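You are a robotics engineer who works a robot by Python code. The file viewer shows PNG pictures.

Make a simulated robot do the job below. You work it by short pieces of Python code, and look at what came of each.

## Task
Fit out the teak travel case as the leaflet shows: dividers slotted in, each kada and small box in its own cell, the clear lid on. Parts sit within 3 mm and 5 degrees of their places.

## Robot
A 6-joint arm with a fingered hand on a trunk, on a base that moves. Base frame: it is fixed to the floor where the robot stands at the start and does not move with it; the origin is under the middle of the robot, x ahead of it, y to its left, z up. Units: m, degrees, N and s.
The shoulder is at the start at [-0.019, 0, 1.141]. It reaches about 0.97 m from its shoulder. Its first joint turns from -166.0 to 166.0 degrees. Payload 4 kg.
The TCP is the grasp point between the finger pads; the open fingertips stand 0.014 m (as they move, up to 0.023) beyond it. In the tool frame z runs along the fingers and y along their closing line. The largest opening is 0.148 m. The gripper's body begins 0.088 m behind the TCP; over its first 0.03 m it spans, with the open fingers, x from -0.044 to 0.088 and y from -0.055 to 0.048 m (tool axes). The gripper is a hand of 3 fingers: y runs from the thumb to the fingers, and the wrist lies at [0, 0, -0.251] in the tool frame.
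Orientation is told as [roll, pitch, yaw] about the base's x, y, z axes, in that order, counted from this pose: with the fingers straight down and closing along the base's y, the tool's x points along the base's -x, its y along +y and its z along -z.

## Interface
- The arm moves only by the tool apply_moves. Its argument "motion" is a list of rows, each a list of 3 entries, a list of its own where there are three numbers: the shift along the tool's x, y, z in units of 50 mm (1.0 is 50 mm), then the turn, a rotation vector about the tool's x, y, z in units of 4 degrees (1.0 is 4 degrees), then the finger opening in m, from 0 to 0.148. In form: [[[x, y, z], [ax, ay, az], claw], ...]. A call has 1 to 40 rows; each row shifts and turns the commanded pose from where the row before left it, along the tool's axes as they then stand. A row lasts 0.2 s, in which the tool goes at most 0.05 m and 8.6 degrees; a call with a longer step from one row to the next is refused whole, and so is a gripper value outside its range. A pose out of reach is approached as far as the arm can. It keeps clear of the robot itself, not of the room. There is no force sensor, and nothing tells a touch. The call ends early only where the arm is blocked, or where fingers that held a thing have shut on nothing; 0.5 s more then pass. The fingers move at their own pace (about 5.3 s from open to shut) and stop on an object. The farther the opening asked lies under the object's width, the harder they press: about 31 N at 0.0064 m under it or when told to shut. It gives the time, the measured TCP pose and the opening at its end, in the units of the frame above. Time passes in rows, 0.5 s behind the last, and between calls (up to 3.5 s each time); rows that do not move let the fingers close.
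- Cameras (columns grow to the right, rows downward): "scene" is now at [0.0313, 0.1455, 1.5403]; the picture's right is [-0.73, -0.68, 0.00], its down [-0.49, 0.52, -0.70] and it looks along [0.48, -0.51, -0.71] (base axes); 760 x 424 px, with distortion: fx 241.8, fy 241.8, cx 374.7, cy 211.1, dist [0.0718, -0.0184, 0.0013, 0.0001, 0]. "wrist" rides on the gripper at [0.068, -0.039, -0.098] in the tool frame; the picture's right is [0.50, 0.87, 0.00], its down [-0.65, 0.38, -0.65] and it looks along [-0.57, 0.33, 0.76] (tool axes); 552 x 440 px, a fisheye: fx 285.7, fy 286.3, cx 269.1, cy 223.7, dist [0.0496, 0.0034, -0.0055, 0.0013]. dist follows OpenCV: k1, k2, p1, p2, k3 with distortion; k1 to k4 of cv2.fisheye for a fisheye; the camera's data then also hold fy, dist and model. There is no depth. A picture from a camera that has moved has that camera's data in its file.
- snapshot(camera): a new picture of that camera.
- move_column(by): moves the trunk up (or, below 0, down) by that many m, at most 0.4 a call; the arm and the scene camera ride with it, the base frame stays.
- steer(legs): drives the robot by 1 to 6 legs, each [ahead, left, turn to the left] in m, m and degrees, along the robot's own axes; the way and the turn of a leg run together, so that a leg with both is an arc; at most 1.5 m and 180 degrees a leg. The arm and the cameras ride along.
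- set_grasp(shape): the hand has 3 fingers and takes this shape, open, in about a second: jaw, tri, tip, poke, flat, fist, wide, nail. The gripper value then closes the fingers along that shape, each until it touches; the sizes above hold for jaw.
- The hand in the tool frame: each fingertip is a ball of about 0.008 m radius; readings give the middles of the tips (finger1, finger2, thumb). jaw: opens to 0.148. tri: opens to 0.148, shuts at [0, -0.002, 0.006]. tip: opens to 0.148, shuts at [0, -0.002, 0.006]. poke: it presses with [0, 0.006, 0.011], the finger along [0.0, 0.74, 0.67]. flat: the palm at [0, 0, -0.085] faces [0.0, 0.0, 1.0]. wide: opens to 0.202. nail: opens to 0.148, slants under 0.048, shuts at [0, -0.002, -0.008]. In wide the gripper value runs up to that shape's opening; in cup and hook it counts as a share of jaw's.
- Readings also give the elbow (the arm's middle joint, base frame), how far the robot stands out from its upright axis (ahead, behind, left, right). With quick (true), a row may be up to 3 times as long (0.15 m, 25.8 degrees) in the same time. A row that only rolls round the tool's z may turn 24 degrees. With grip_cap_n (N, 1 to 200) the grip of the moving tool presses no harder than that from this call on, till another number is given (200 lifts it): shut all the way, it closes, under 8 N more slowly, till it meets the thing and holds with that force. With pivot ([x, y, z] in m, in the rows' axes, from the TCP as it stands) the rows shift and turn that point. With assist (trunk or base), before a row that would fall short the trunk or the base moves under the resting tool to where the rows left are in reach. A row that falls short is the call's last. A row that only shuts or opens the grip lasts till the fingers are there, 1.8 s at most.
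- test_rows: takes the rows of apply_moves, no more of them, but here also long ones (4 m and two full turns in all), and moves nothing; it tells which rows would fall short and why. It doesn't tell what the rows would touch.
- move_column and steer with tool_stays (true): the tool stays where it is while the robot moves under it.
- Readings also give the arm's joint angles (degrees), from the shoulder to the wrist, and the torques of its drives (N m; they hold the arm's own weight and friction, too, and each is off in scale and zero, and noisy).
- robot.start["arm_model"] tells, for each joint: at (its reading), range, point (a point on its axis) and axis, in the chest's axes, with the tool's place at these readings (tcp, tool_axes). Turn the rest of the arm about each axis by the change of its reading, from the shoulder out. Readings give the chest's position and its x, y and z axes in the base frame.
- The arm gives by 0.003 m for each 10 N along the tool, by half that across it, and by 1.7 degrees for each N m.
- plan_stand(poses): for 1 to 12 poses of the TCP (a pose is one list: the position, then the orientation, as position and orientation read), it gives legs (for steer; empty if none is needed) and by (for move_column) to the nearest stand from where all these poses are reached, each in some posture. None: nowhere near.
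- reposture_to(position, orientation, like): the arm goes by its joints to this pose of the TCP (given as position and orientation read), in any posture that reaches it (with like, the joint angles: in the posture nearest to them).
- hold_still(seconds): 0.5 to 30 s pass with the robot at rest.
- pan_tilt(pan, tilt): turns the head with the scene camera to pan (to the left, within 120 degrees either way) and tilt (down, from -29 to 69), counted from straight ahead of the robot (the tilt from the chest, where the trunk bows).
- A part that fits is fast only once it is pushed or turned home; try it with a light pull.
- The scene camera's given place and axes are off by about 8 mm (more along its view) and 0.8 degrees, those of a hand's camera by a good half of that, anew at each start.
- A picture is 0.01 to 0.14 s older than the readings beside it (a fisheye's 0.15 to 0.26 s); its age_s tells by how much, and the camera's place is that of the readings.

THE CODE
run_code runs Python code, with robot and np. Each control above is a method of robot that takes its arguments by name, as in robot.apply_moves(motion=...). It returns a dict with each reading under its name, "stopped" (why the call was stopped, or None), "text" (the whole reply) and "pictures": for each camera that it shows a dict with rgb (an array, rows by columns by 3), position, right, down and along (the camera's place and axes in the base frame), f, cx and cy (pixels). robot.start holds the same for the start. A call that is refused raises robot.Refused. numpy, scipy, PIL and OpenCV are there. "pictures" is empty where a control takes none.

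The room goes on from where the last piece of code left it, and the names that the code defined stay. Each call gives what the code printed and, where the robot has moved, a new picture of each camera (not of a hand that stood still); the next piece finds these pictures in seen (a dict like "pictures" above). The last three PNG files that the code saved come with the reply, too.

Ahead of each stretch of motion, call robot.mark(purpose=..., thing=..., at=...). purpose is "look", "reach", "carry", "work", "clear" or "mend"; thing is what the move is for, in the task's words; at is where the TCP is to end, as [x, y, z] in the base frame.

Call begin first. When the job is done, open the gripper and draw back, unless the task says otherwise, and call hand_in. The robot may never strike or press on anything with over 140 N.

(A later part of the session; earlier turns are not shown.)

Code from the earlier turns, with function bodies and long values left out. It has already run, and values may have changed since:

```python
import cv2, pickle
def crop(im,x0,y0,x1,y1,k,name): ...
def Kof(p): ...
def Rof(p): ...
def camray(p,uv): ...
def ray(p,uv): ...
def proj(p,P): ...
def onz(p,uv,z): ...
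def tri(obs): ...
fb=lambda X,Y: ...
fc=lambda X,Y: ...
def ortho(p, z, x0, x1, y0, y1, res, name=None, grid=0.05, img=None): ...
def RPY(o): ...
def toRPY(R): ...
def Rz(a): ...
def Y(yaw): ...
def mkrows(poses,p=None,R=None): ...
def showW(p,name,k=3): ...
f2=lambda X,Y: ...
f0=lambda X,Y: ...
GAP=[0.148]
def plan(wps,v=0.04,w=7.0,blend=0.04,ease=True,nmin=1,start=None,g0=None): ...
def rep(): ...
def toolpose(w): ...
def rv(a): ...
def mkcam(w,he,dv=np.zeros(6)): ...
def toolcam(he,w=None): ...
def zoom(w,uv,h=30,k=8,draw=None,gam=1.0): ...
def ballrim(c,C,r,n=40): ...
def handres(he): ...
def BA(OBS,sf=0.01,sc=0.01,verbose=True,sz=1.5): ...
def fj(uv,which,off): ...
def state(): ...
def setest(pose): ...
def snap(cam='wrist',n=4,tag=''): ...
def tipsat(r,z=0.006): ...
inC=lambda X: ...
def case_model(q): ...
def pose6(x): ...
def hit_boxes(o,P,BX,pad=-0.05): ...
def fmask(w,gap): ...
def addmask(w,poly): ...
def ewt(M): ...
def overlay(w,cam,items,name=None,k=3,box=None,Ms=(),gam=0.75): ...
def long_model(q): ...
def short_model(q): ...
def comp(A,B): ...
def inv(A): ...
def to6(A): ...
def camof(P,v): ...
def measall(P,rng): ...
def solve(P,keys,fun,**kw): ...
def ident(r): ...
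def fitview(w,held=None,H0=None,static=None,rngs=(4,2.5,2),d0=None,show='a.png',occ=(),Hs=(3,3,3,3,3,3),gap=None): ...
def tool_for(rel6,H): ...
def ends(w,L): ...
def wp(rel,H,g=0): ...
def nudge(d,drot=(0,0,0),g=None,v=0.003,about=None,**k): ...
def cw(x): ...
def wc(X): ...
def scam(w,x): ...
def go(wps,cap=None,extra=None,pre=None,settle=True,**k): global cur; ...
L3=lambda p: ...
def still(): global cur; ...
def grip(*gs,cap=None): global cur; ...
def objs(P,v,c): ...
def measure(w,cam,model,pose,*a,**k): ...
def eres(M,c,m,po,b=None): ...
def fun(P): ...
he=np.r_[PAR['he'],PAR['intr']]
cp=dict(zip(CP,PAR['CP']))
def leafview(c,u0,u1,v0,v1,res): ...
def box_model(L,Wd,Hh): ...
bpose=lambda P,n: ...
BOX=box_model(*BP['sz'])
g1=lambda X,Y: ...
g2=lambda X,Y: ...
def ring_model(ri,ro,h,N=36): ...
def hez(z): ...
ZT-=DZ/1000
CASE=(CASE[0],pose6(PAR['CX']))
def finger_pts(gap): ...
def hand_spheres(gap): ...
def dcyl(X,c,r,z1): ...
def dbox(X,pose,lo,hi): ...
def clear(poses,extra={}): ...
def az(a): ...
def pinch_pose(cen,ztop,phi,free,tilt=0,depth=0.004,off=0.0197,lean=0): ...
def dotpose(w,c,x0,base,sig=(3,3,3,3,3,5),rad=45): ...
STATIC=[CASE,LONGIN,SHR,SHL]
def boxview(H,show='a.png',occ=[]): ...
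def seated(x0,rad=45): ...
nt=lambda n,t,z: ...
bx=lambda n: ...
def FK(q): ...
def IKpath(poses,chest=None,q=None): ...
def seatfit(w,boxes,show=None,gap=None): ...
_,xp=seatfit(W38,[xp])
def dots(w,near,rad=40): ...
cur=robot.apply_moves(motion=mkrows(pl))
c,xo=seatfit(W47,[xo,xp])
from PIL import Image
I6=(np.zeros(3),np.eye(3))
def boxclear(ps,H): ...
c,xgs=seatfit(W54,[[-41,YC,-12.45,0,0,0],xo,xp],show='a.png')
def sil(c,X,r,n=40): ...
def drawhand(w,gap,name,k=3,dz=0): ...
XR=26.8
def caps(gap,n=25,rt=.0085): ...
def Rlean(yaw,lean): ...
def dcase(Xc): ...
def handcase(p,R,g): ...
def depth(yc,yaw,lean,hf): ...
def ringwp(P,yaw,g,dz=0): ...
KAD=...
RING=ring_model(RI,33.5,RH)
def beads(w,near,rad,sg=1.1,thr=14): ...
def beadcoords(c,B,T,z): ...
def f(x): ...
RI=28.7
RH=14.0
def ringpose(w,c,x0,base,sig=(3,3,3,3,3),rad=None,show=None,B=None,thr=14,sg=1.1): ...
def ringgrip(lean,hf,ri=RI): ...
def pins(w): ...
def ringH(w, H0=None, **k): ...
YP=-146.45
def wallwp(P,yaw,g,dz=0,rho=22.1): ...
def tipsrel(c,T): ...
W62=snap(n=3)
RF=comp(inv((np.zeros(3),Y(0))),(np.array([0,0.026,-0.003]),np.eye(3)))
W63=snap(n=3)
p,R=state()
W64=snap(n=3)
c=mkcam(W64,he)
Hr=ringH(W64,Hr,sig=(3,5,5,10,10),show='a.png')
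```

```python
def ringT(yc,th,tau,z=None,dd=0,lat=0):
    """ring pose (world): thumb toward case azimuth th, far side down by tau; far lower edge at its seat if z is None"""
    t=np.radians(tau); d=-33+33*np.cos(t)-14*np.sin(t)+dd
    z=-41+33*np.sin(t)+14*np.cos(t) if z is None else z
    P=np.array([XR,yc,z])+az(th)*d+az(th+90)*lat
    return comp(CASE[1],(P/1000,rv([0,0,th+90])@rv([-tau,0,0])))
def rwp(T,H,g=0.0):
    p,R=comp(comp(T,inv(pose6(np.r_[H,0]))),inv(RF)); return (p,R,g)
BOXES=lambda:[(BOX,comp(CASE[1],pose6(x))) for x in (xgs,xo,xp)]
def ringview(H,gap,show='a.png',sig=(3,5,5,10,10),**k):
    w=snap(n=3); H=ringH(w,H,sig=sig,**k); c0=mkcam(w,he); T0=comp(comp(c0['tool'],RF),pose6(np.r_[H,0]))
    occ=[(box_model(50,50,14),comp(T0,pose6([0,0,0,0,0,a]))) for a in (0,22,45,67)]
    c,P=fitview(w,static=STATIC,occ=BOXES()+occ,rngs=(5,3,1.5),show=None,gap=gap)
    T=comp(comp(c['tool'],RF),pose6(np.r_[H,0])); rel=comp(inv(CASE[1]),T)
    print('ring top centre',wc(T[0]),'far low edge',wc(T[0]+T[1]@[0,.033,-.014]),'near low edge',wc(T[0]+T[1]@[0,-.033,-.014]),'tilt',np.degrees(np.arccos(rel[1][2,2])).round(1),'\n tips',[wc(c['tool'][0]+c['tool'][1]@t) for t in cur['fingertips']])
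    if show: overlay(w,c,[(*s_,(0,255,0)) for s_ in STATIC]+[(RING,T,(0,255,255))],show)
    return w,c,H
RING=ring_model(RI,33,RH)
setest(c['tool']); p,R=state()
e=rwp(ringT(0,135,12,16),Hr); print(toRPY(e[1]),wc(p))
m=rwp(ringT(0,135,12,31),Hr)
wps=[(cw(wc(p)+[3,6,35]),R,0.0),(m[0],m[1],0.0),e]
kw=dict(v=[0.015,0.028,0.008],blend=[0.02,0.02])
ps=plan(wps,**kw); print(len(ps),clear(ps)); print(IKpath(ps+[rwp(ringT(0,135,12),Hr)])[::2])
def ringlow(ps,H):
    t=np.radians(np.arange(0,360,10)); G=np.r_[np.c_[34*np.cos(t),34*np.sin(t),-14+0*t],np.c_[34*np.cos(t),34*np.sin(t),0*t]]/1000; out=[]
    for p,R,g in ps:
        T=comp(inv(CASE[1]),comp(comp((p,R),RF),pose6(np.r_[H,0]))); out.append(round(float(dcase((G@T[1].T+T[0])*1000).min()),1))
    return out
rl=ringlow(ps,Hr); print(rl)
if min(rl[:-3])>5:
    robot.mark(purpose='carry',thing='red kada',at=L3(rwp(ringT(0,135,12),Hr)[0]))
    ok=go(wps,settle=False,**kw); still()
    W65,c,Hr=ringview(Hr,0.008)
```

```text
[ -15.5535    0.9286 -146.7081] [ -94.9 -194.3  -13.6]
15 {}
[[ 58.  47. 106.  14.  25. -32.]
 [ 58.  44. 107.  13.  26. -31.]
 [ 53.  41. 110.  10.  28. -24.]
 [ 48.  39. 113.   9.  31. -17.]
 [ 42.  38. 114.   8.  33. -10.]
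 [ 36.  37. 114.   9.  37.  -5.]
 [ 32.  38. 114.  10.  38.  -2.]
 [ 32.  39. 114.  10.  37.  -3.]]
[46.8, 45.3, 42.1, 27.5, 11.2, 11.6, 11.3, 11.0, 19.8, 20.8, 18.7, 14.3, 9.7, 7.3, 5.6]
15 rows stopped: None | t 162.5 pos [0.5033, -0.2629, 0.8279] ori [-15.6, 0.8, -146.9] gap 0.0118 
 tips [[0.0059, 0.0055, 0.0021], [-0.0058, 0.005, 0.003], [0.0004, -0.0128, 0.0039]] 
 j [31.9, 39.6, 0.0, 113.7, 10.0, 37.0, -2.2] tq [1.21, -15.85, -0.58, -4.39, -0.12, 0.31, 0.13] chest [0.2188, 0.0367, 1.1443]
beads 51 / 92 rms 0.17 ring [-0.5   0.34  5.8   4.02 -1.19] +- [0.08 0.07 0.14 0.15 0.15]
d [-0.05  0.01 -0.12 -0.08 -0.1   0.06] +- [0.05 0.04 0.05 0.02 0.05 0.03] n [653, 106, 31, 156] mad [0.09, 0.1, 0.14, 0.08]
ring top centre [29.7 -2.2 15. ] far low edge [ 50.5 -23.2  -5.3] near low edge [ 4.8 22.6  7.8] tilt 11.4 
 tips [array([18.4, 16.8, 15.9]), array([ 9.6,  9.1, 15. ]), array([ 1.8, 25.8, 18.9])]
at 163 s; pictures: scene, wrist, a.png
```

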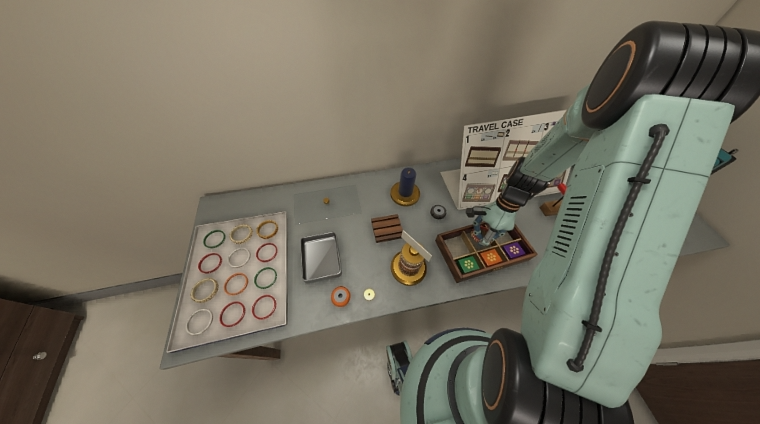

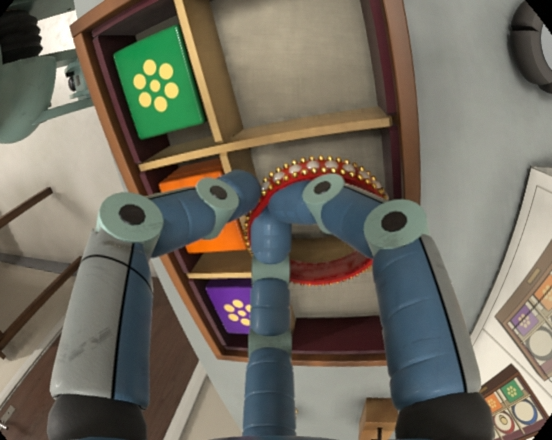

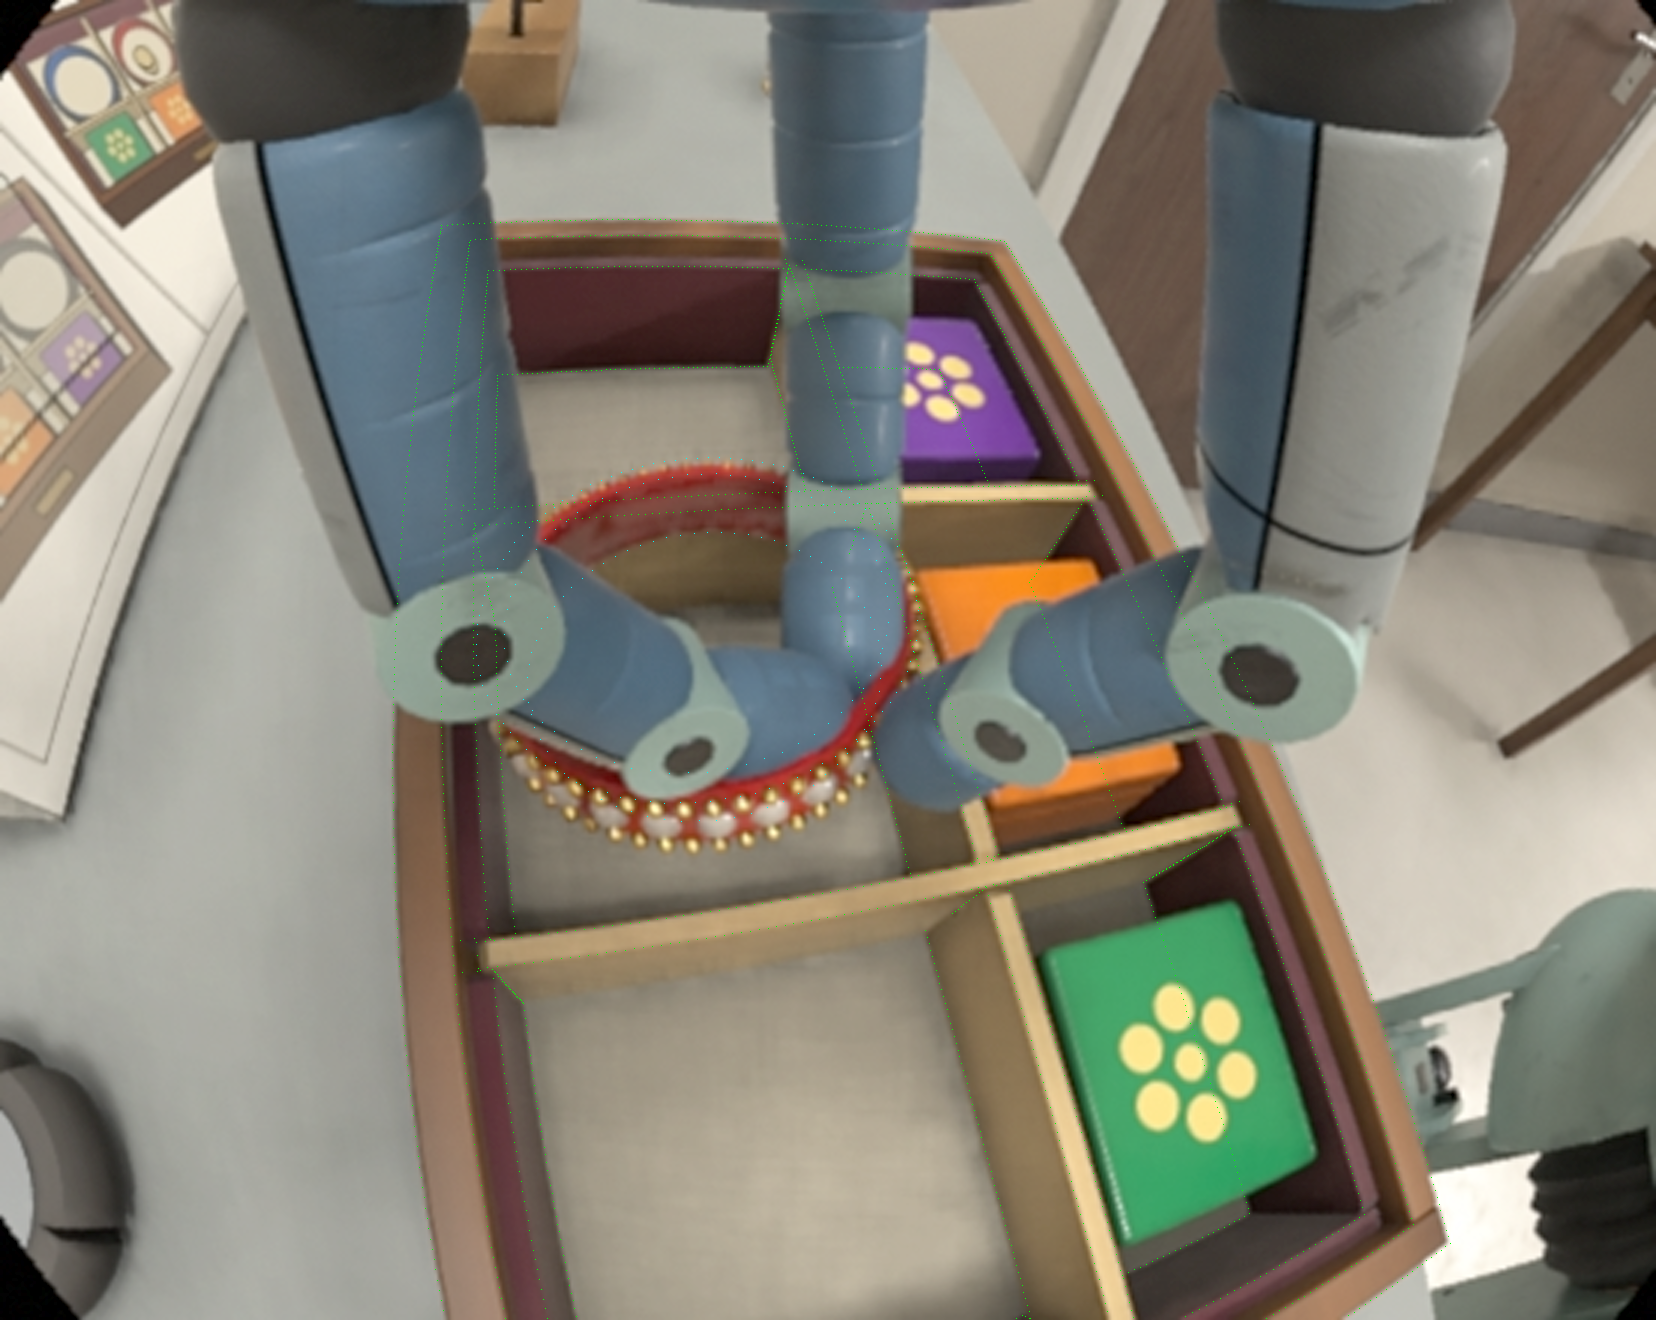

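```python
x0=np.array(xgs); x0[2:5]=[-12.45,0,0]; xgs2=dotpose(W65,c,x0,CASE[1],sig=(5,5,.15,.1,.1,8),rad=35)
setest(c['tool'])
ok=go([rwp(ringT(0,135,12,4,dd=0.5),Hr),rwp(ringT(0,135,12,-20.8,dd=-.5),Hr)],settle=False,v=[0.007,0.006],blend=0.004); still()
W66,c,Hr=ringview(Hr,0.008)
```

```text
dots 7 res px 0.1 pose [-42.7   80.57 -12.41  -0.01   0.02  -1.22] +- [0.1  0.03 0.14 0.1  0.1  0.15]
8 rows stopped: None | t 165.0 pos [0.502, -0.2636, 0.7932] ori [-16.2, 1.1, -146.8] gap 0.0118 
 tips [[0.0059, 0.0055, 0.0021], [-0.0058, 0.005, 0.003], [0.0004, -0.0128, 0.0039]] 
 j [31.9, 44.7, 0.0, 111.7, 11.1, 34.5, -3.5] tq [1.93, -15.38, -1.18, -4.14, -0.09, 0.3, 0.24] chest [0.2187, 0.0368, 1.1443]
beads 49 / 89 rms 0.16 ring [-0.49  0.14  6.63  6.03 -0.69] +- [0.08 0.07 0.14 0.16 0.16]
d [ 0.9   0.73 -0.26 -0.08 -0.09  0.04] +- [0.03 0.03 0.03 0.02 0.04 0.02] n [632, 149, 73, 180] mad [0.11, 0.1, 1.26, 0.14]
ring top centre [ 29.3  -2.8 -19.5] far low edge [ 50.6 -24.  -39.1] near low edge [  4.7  22.  -27.5] tilt 10.1 
 tips [array([ 18.1,  16.2, -19.2]), array([  9.3,   8.5, -20.1]), array([  1.4,  25.2, -15.9])]
at 166 s; pictures: scene, wrist, a.png
```

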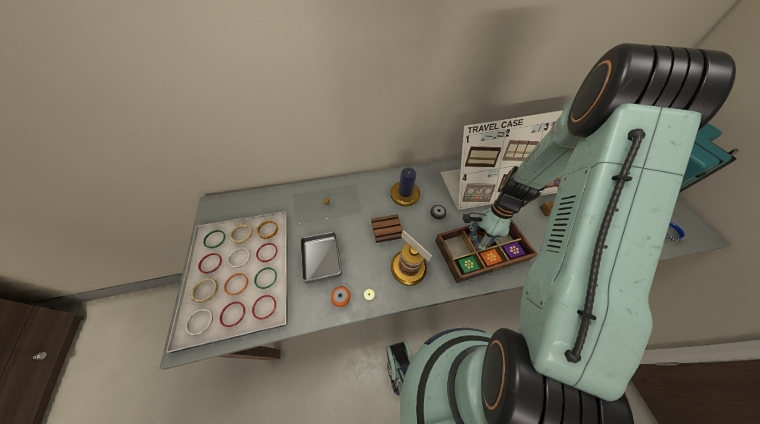

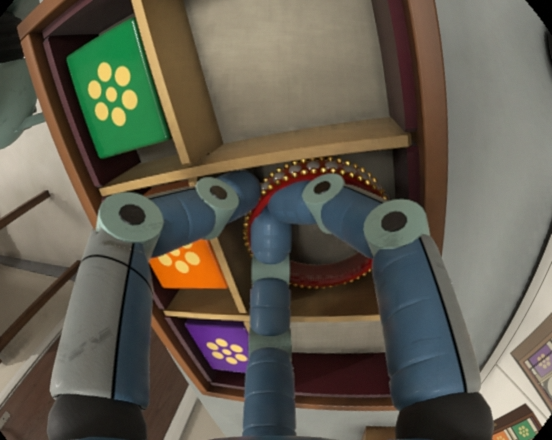

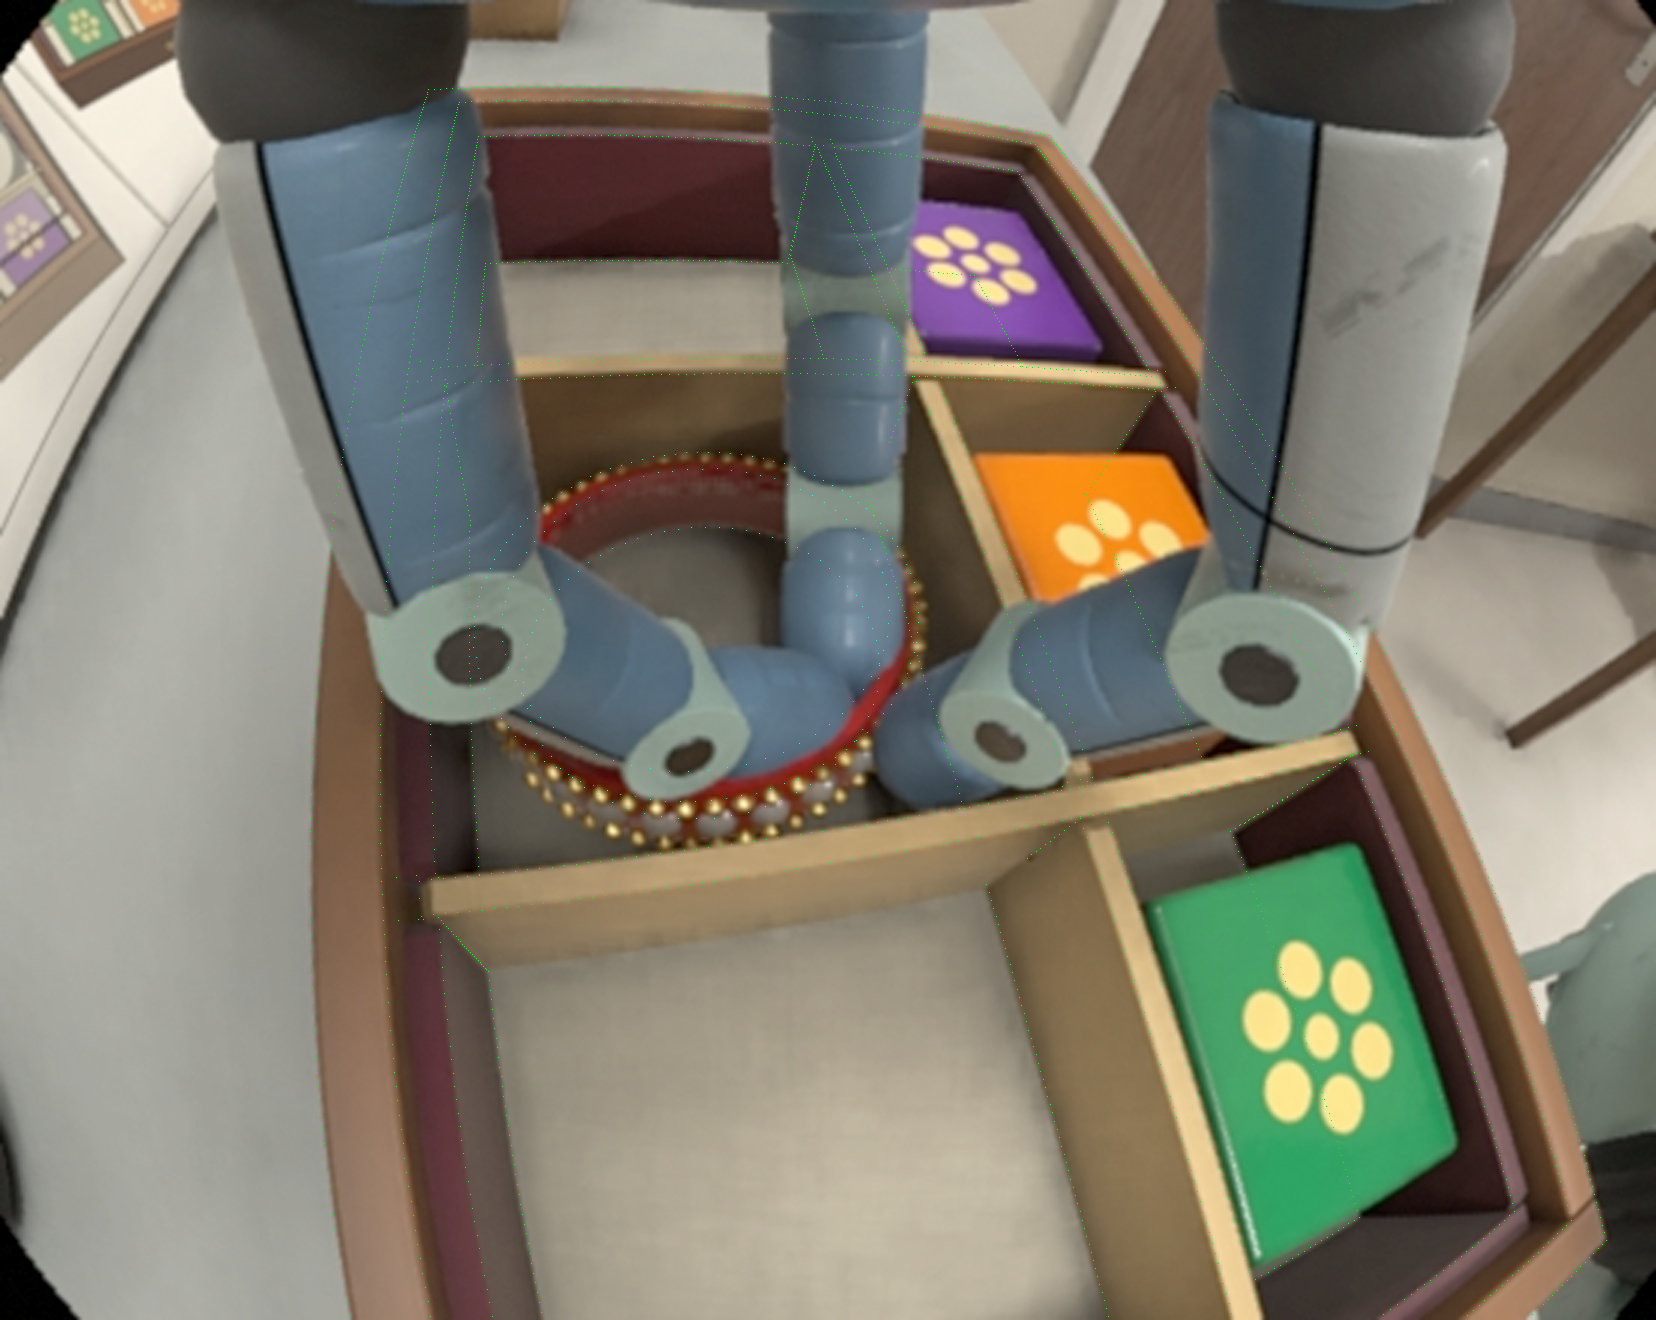

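```python
setest(c['tool']); p,R=state()
def runposes(poses,cap=None):
    global cur
    rows=mkrows(poses); kw={} if cap is None else {'grip_cap_n':cap}
    cur=robot.apply_moves(motion=rows,**kw); GAP[0]=poses[-1][2]; rep()
d=CASE[1][1]@az(135)
robot.mark(purpose='clear',thing='red kada',at=L3(p-d*0.003))
runposes([(p-d*0.001*i+[0,0,-0.0003*i],R,g) for i,g in ((1,.021),(2,.021),(3,.021))]); still()
W67,c,Hr2=ringview(Hr+[0,-3,-4,7,0],0.021,sig=(3,5,8,10,10))
```

```text
stopped: None | t 166.5 pos [0.5044, -0.2663, 0.7912] ori [-16.2, 1.0, -146.8] gap 0.0214 
 tips [[0.0156, 0.0103, 0.0061], [-0.0157, 0.0087, 0.0062], [-0.0005, -0.0193, 0.0062]] 
 j [31.9, 45.1, 0.0, 111.0, 11.0, 34.9, -3.4] tq [1.59, -16.01, -1.01, -3.96, -0.02, 0.23, 0.3] chest [0.2188, 0.0368, 1.1443]
beads 41 / 79 rms 0.2 ring [-0.25 -3.53  0.49 16.05 -1.9 ] +- [0.1  0.08 0.15 0.28 0.23]
d [ 0.41  1.07  0.98 -0.05 -0.08 -0.  ] +- [0.03 0.03 0.03 0.02 0.04 0.02] n [609, 161, 77, 146] mad [0.11, 0.13, 1.33, 0.19]
ring top centre [ 27.8  -1.3 -25.4] far low edge [ 51.  -24.7 -39.5] near low edge [  4.2  21.8 -39.4] tilt 0.9 
 tips [array([ 29.8,  18.5, -25.2]), array([  6.4,  -2.4, -25.4]), array([ -1.7,  27.3, -17.4])]
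at 167 s; pictures: scene, wrist, a.png
```

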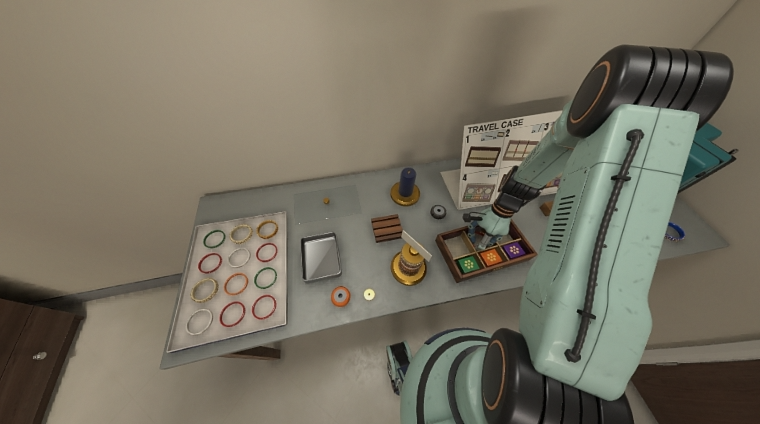

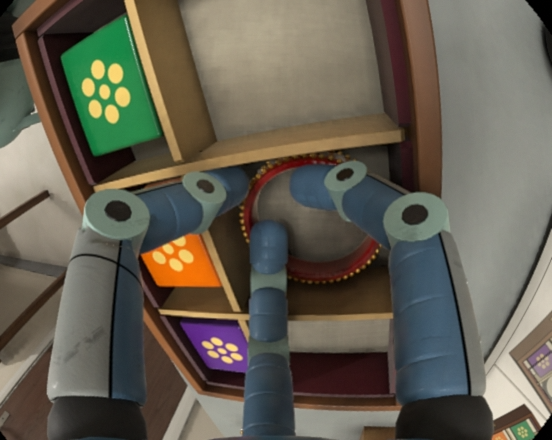

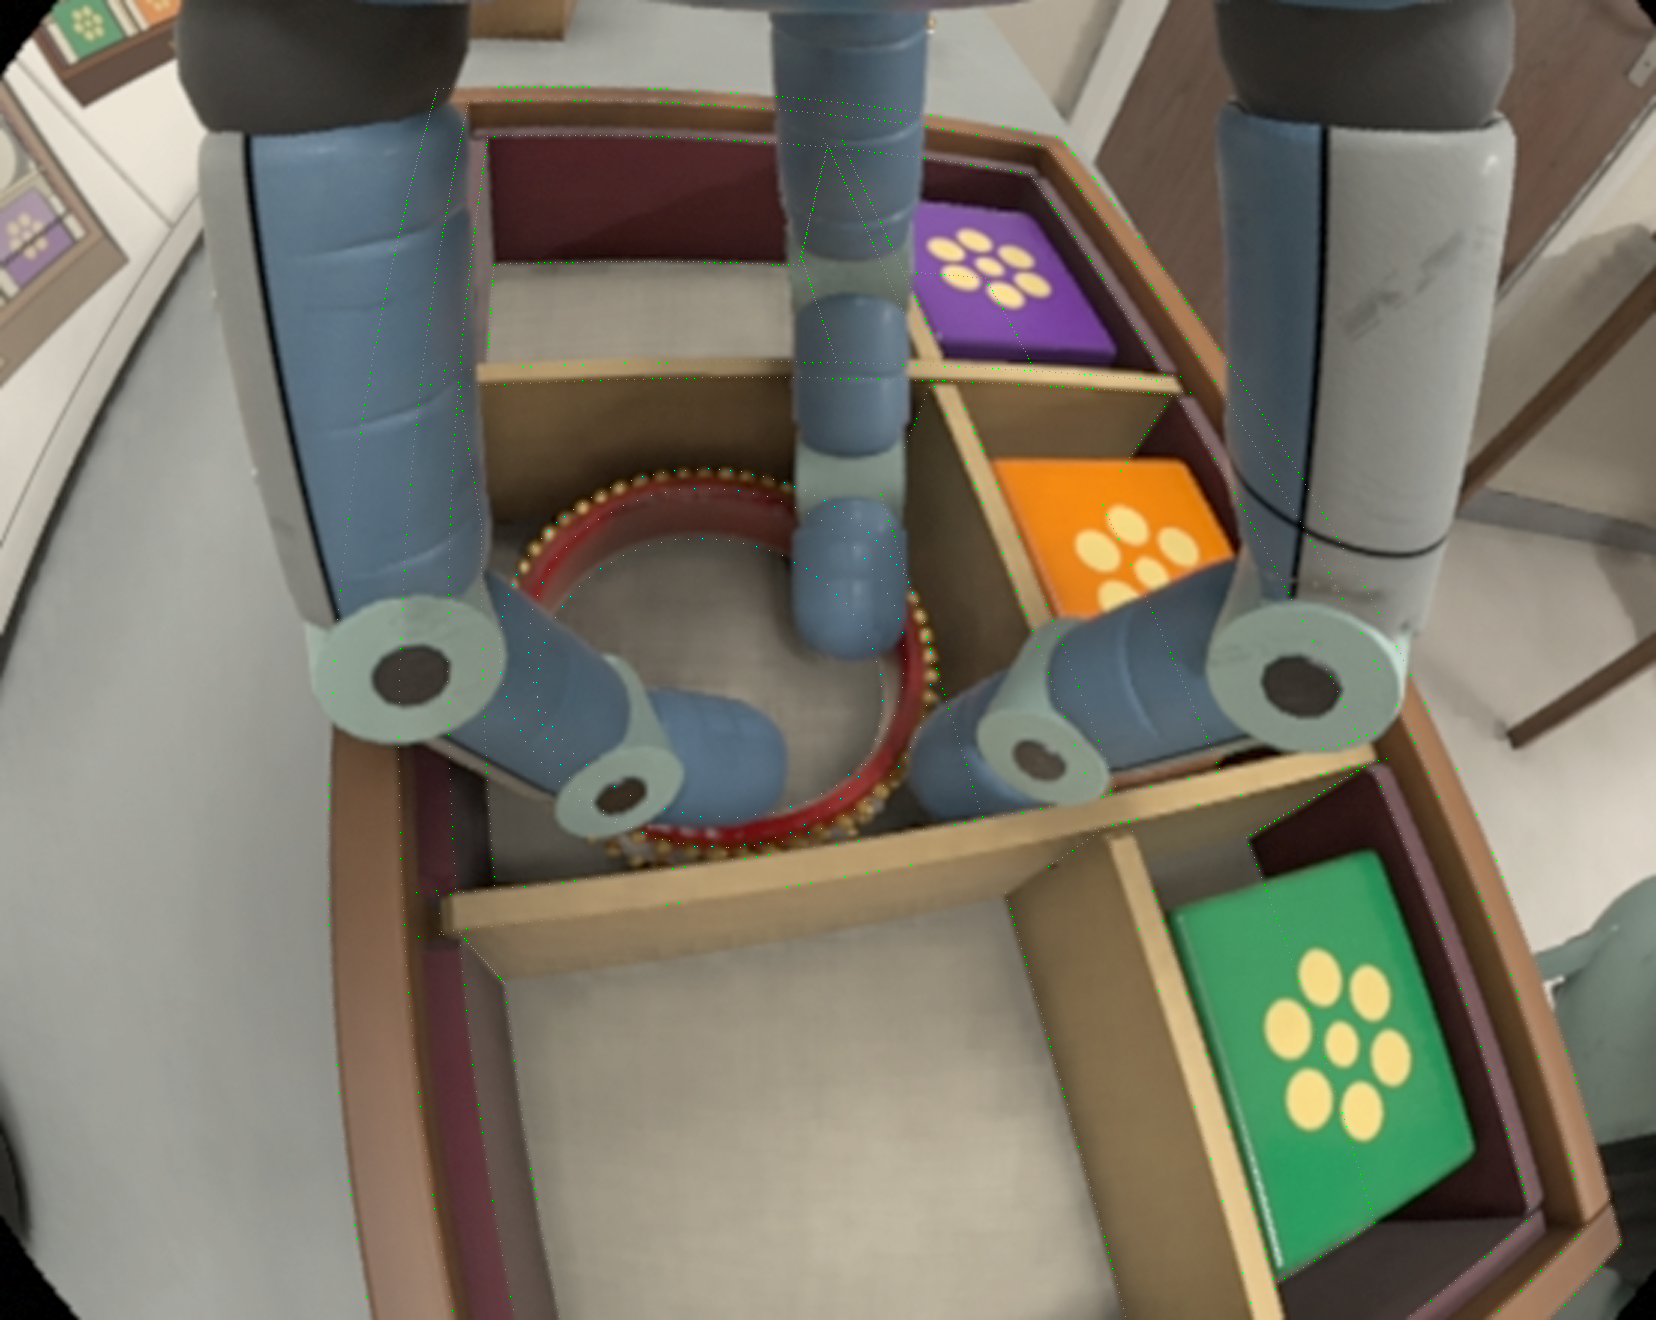

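```python
def cortho(c,z,x0,x1,y0,y1,k=10,gam=.6,circ=(),lines=True):
    xs=np.arange(x1,x0,-1/k); ys=np.arange(y1,y0,-1/k); X,Y_=np.meshgrid(xs,ys,indexing='ij')
    P=np.c_[X.ravel(),Y_.ravel(),np.full(X.size,z)]/1000@CASE[1][1].T+CASE[1][0]
    uv=proj(c,P).reshape(*X.shape,2).astype(np.float32); o=cv2.remap(c['rgb'],uv[...,0],uv[...,1],cv2.INTER_CUBIC); o=np.ascontiguousarray(((o/255.)**gam*255).astype(np.uint8))
    F=lambda x,y:(int(round((y1-y)*k)),int(round((x1-x)*k)))
    if lines:
        for y in (-119,-42.3,-38.35,38.35,42.3,119):
            for x in np.arange(-65,66,2): cv2.circle(o,F(x,y),1,(0,255,0),-1)
        for x in (-65.2,-15.6,-11.6,65.2):
            for y in np.arange(-119,120,2): cv2.circle(o,F(x,y),1,(0,255,0),-1)
    for cx,cy,r,col in circ:
        for t in np.radians(np.arange(0,360,4)): cv2.circle(o,F(cx+r*np.cos(t),cy+r*np.sin(t)),1,col,-1)
    return o
w=snap(n=8); c8=dict(c); c8['rgb']=w['rgb']
Image.fromarray(np.hstack([cortho(c8,-41,-20,72,-46,46,8,circ=[(XR,0,29,(0,255,255))]),cortho(c8,-28.3,-20,72,-46,46,8,circ=[(XR,0,33.7,(0,255,255))])])).save('a.png')
T0=pose6([27.8,-1.3,-25.4,0,0,0]); uv=proj(c,cw([27.8,-1.3,-25.4])[None])[0]; B=beads(w,uv,110)
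for zt in (-25.4,-26.2,-26.9):
    for RB in (33.35,33.55,33.75):
        print(zt,RB,end=' '); ringpose(w,c8,[27.6,-1.8,zt,0,0],CASE[1],sig=(3,3,.01,.01,.01),B=B)
RB=33.35
ZT, CASE[1][0][2]-cp['H']/1000, toRPY(CASE[1][1]@Y(0))
```

```text
-25.4 33.35 beads 38 / 78 rms 0.18 ring [ 27.62  -1.47 -25.4   -0.     0.  ] +- [0.05 0.04 0.01 0.01 0.01]
-25.4 33.55 beads 39 / 78 rms 0.2 ring [ 27.73  -1.45 -25.4    0.     0.  ] +- [0.05 0.03 0.01 0.01 0.01]
-25.4 33.75 beads 36 / 78 rms 0.24 ring [ 27.93  -1.37 -25.4    0.     0.  ] +- [0.06 0.05 0.01 0.01 0.01]
-26.2 33.35 beads 37 / 78 rms 0.31 ring [ 27.3   -2.24 -26.2   -0.    -0.  ] +- [0.05 0.04 0.01 0.01 0.01]
-26.2 33.55 beads 38 / 78 rms 0.19 ring [ 27.45  -1.95 -26.2   -0.     0.  ] +- [0.05 0.04 0.01 0.01 0.01]
-26.2 33.75 beads 39 / 78 rms 0.2 ring [ 27.55  -1.92 -26.2    0.     0.  ] +- [0.05 0.03 0.01 0.01 0.01]
-26.9 33.35 beads 27 / 78 rms 0.23 ring [ 26.96  -2.95 -26.9   -0.    -0.  ] +- [0.06 0.04 0.01 0.01 0.01]
-26.9 33.55 beads 37 / 78 rms 0.32 ring [ 27.16  -2.67 -26.9   -0.    -0.  ] +- [0.05 0.04 0.01 0.01 0.01]
-26.9 33.75 beads 38 / 78 rms 0.19 ring [ 27.31  -2.36 -26.9   -0.     0.  ] +- [0.05 0.04 0.01 0.01 0.01]
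at 167 s; pictures: a.png
```

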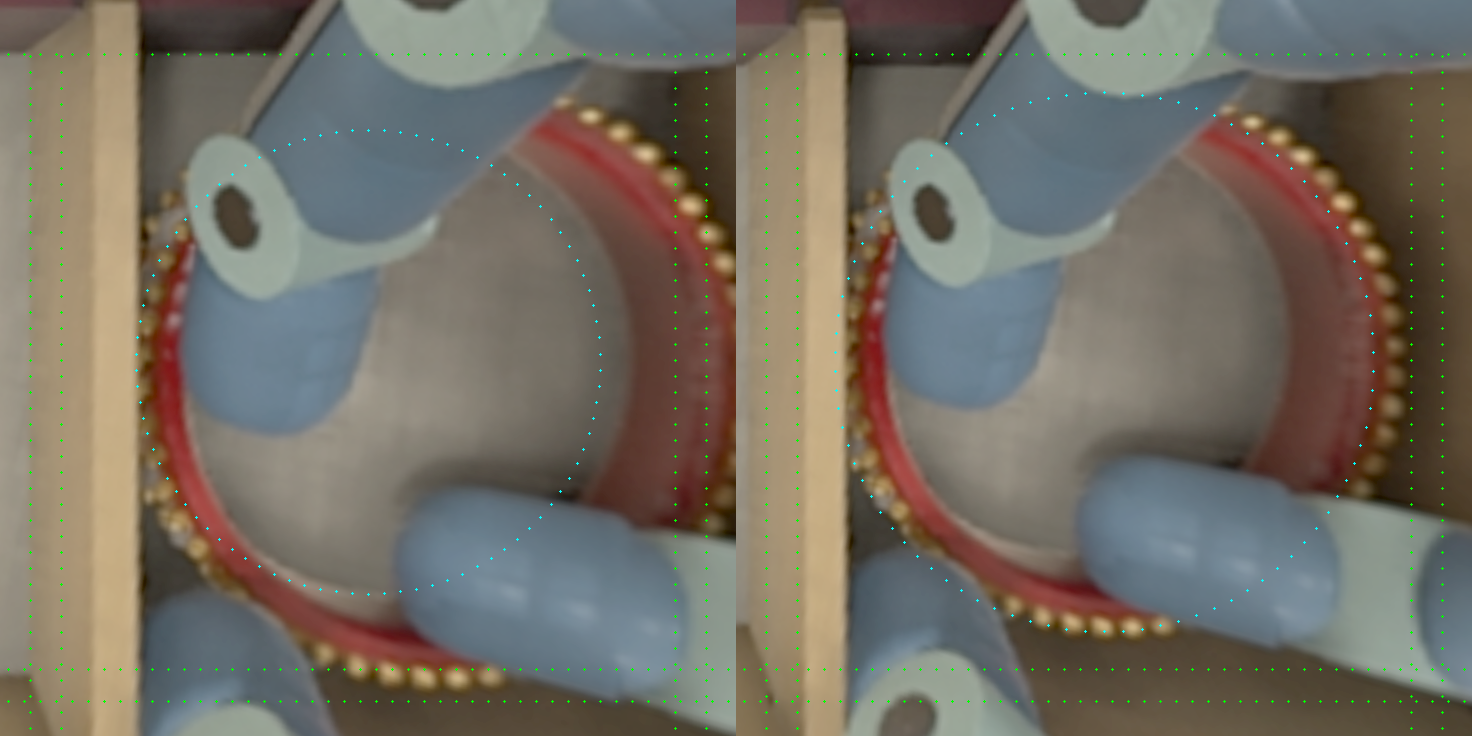

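```python
setest(c['tool']); p,R=state()
piv=p+R@[0,0.0095,0.006]; Q=rv(CASE[1][1]@az(45)*6)
print((Q@R@[0,0,-1]),(R@[0,0,-1]))
p2=piv+Q@(p-piv)+CASE[1][1]@np.array([-0.7,2.2,-0.7])/1000; R2=Q@R
print(handcase(p,R,.021),handcase(p2,R2,.021),clear([(p2,R2,.021)]))
if (R2@[0,0,-1])[2]<(R@[0,0,-1])[2] and handcase(p2,R2,.021).min()>-0.6:
    robot.mark(purpose='carry',thing='red kada',at=L3(p2))
    ok=go([(p2,R2,.021)],settle=False,w=2.1,ease=False); still()
    W68,c,Hr2=ringview(Hr2+[0,0,2,6,0],0.021,sig=(3,5,8,10,10),show=None)
    Image.fromarray(np.hstack([cortho(c,-41,-20,72,-46,46,8,circ=[(XR,0,29,(0,255,255))]),cortho(c,-27.5,-20,72,-46,46,8,circ=[(XR,0,33.55,(0,255,255))])])).save('a.png')
```

```text
[ 0.1931 -0.3238  0.9262] [ 0.1385 -0.2414  0.9605]
[2.4365 2.0079 0.5162] [-0.8532  0.5556  0.6201] {}
at 167 s; pictures: none, as the robot has not moved
```

```python
best=None
for a in (3,4,5,6,8):
  for b in (-4,-2,0,2,4):
    Q=rv(CASE[1][1]@(az(45)*a+az(135)*b)); p2=piv+Q@(p-piv)+CASE[1][1]@np.array([-0.7,2.2,-0.3])/1000; R2=Q@R; m=handcase(p2,R2,.021)
    print(a,b,m.round(1),[wc(p2+R2@F[3]).tolist() for F in finger_pts(.021)[:2]])
```

```text
3 -4 [ 3.9 -0.3 -0.2] [[29.0, 21.7, -24.0], [5.8, -1.1, -26.9]]
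3 -2 [2.5 1.  0.2] [[29.0, 21.7, -24.6], [5.8, -1.1, -26.3]]
3 0 [ 1.1  2.2 -0.1] [[29.0, 21.7, -25.2], [5.8, -1.1, -25.7]]
3 2 [-0.3  3.5 -0.6] [[29.0, 21.8, -25.7], [5.8, -1.1, -25.1]]
3 4 [-1.7  4.7 -1. ] [[29.0, 21.8, -26.3], [5.9, -1.1, -24.6]]
4 -4 [ 3.3 -0.8  0.1] [[29.0, 21.7, -24.0], [5.8, -1.1, -26.8]]
4 -2 [2.  0.5 0.5] [[29.0, 21.7, -24.6], [5.8, -1.1, -26.3]]
4 0 [0.6 1.8 0.1] [[29.0, 21.7, -25.2], [5.8, -1.1, -25.7]]
4 2 [-0.8  3.  -0.3] [[29.0, 21.8, -25.7], [5.8, -1.1, -25.1]]
4 4 [-2.3  4.2 -0.7] [[29.0, 21.8, -26.3], [5.9, -1.1, -24.6]]
5 -4 [ 2.7 -1.3  0.4] [[29.0, 21.7, -24.0], [5.8, -1.0, -26.8]]
5 -2 [1.4 0.  0.8] [[29.0, 21.7, -24.6], [5.8, -1.1, -26.3]]
5 0 [-0.   1.3  0.4] [[29.0, 21.7, -25.2], [5.8, -1.1, -25.7]]
5 2 [-1.4  2.5 -0. ] [[29.0, 21.8, -25.7], [5.8, -1.1, -25.1]]
5 4 [-2.9  3.8 -0.5] [[29.0, 21.8, -26.3], [5.9, -1.1, -24.6]]
6 -4 [ 2.2 -1.8  0.6] [[29.0, 21.6, -24.0], [5.8, -1.0, -26.8]]
6 -2 [ 0.8 -0.4  1. ] [[29.0, 21.7, -24.6], [5.8, -1.1, -26.3]]
6 0 [-0.6  0.8  0.6] [[29.0, 21.7, -25.2], [5.8, -1.1, -25.7]]
6 2 [-2.   2.1  0.2] [[29.0, 21.8, -25.7], [5.8, -1.1, -25.1]]
6 4 [-3.5  3.3 -0.2] [[29.0, 21.8, -26.3], [5.9, -1.1, -24.6]]
8 -4 [ 1.  -2.7  1.2] [[29.0, 21.6, -24.0], [5.8, -1.0, -26.8]]
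8 -2 [-0.4 -1.4  1.5] [[29.0, 21.7, -24.6], [5.8, -1.1, -26.3]]
8 0 [-1.8 -0.1  1.1] [[29.0, 21.7, -25.2], [5.8, -1.1, -25.7]]
8 2 [-3.2  1.1  0.7] [[29.0, 21.8, -25.7], [5.8, -1.1, -25.1]]
8 4 [-4.7  2.3  0.3] [[29.0, 21.8, -26.3], [5.9, -1.1, -24.6]]
at 167 s; pictures: none, as the robot has not moved
```

```python
Q=rv(CASE[1][1]@(az(45)*4+az(135)*-1.5)); p2=piv+Q@(p-piv)+CASE[1][1]@np.array([-0.7,2.2,-0.5])/1000; R2=Q@R
robot.mark(purpose='carry',thing='red kada',at=L3(p2))
ok=go([(p2,R2,.021)],settle=False,w=1.5,ease=False); still()
RB=33.55
W68,c,Hr2=ringview(Hr2+[0,0,1,4,0],0.021,sig=(3,5,8,10,10),show=None)
Image.fromarray(np.hstack([cortho(c,-41,-20,72,-46,46,8,circ=[(XR,0,29,(0,255,255))]),cortho(c,-27.5,-20,72,-46,46,8,circ=[(XR,0,33.55,(0,255,255))])])).save('a.png')
```

```text
3 rows stopped: None | t 168.0 pos [0.5045, -0.2639, 0.7919] ori [-20.1, 2.3, -147.0] gap 0.0209 
 tips [[0.0156, 0.0103, 0.0061], [-0.0157, 0.0087, 0.0062], [-0.0005, -0.0193, 0.0062]] 
 j [32.7, 46.8, 0.0, 108.0, 12.2, 40.2, -5.2] tq [1.06, -16.99, -0.91, -3.98, -0.07, 0.38, 0.25] chest [0.2188, 0.0367, 1.1443]
beads 36 / 76 rms 0.2 ring [ 0.61 -3.94  0.53 20.76 -3.42] +- [0.09 0.09 0.13 0.32 0.28]
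d [ 0.25  0.33  0.62 -0.06 -0.13  0.05] +- [0.02 0.03 0.03 0.02 0.04 0.02] n [631, 161, 74, 144] mad [0.12, 0.13, 1.33, 0.22]
ring top centre [ 26.1   0.7 -26.5] far low edge [ 49.7 -22.6 -40.1] near low edge [  2.5  23.5 -40.9] tilt 1.1 
 tips [array([ 29. ,  20.8, -25.2]), array([  5.6,  -0. , -26.1]), array([ -2.3,  29.1, -15.9])]
at 169 s; pictures: scene, wrist, a.png
```

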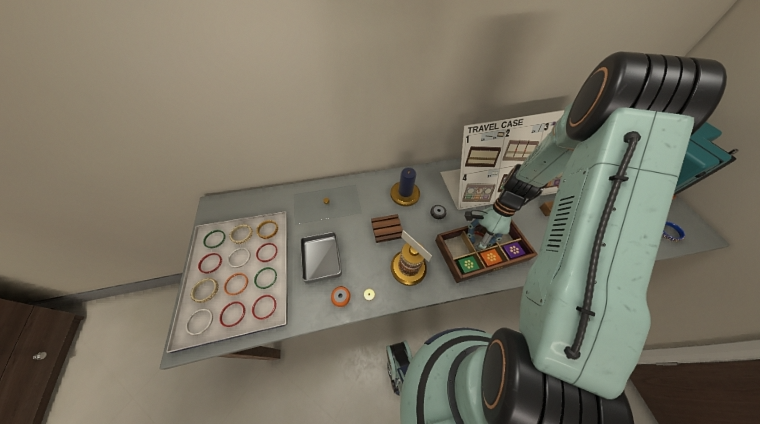

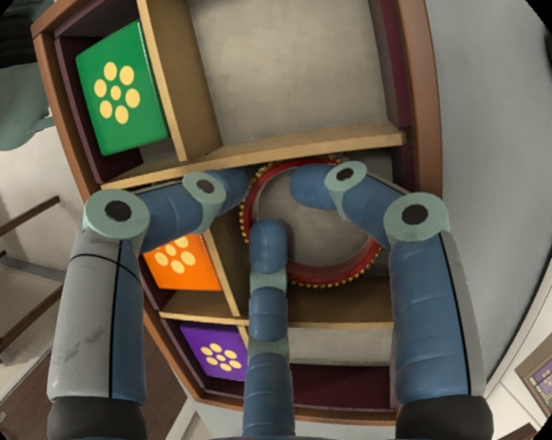

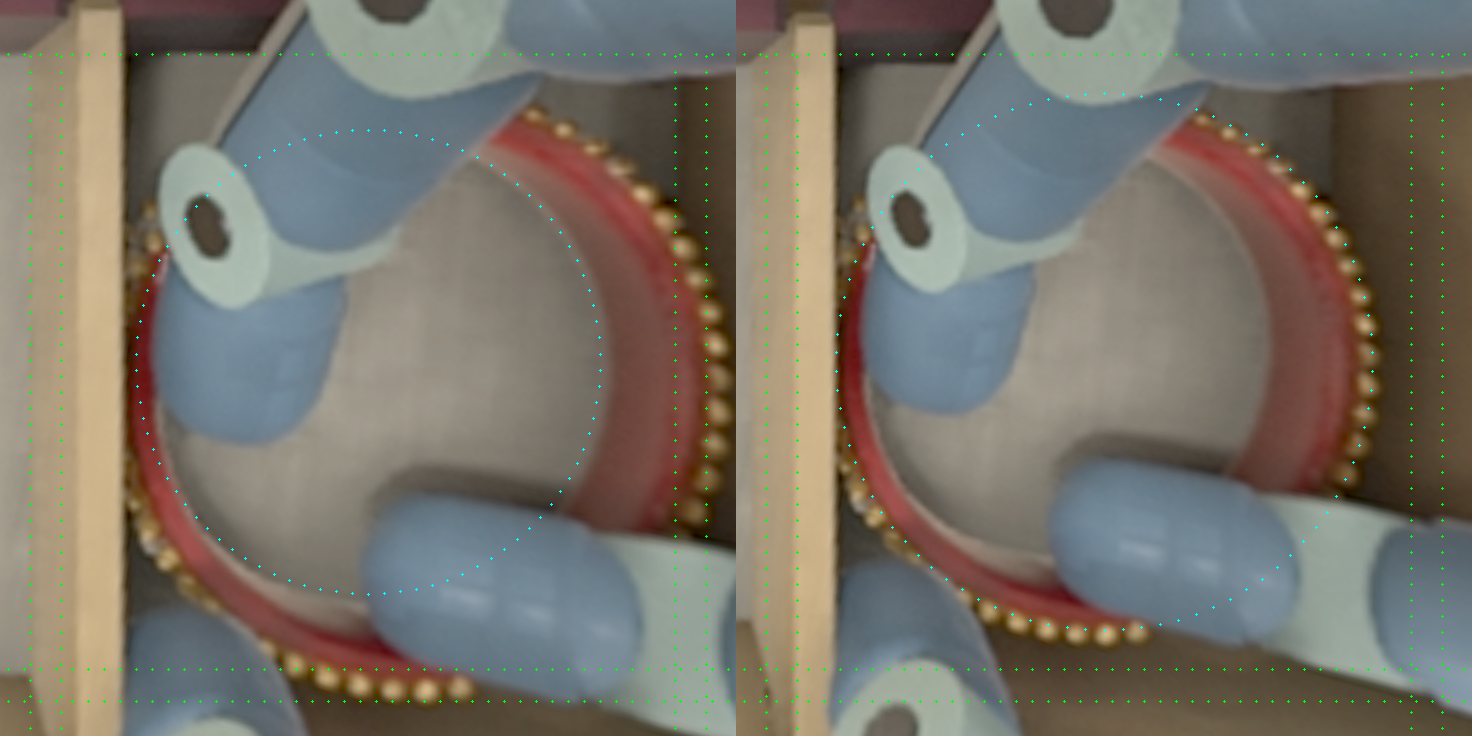

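```python
xk=ringpose(W64,mkcam(W64,he),[340,-589,775,0,0],I6,sig=(5,5,.5,.1,.1),rad=42)
KAD['black']=xk[:3]/1000
setest(c['tool']); p,R=state()
def wallwp(P,yaw,g,dz=0,rho=22.3): return (np.array(P,float)+az(yaw-90)*rho/1000+[0,0,0.0004+dz],Y(yaw),g)
up=-R[:,2]*0.7+np.array([0,0,.3])
e=wallwp(KAD['black'],YP,.024,.022)
wps=[(p+up*0.05,R,.021),(cw([-40,-190,36]),Y(YP),.024),(e[0]+[0,0,0.02],e[1],.024),e]
kw=dict(v=[0.012,0.035,0.035,0.015],blend=[0.02,0.04,0.015])
ps=plan(wps,**kw); hc=[float(handcase(*q).min().round(1)) for q in ps]; print(len(ps),clear(ps),hc); print(IKpath(ps)[::3])
if min(hc)>0 and min(hc[3:])>4:
    robot.mark(purpose='reach',thing='black kada',at=L3(wallwp(KAD['black'],YP,0)[0]))
    ok=go(wps,settle=False,**kw); still()
    W69=snap(n=3); c=mkcam(W69,he)
    xk=ringpose(W69,c,xk,I6,sig=(3,3,2,.1,.1),show='a.png')
```

```text
beads 28 / 31 rms 0.52 ring [ 341.44 -588.13  774.64   -0.17    0.06] +- [0.09 0.34 0.19 0.09 0.07]
17 {} [1.3, 3.7, 12.1, 19.4, 25.6, 24.3, 24.3, 17.8, 19.4, 29.3, 53.3, 80.7, 107.9, 136.7, 158.0, 156.6, 155.6]
[[ 33.  46. 108.  12.  41.  -5.]
 [ 33.  43. 108.  11.  45.  -4.]
 [ 41.  41. 107.   8.  40. -10.]
 [ 51.  42. 103.   9.  33. -20.]
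 [ 59.  50.  90.   9.  37. -28.]
 [ 64.  58.  78.   9.  42. -32.]]
17 rows stopped: None | t 172.4 pos [0.3299, -0.5702, 0.7955] ori [-0.1, 0.2, -146.4] gap 0.0228 
 tips [[0.0169, 0.01, 0.0064], [-0.0166, 0.0103, 0.0067], [-0.0002, -0.0209, 0.0062]] 
 j [63.5, 59.3, 0.0, 76.8, 9.1, 41.6, -31.7] tq [2.01, -20.25, -0.73, -6.09, -0.19, -0.02, 0.36] chest [0.2187, 0.0368, 1.1443]
beads 48 / 48 rms 0.1 ring [ 340.99 -589.11  774.78   -0.19    0.1 ] +- [0.04 0.06 0.11 0.08 0.09]
at 173 s; pictures: scene, wrist, a.png
```

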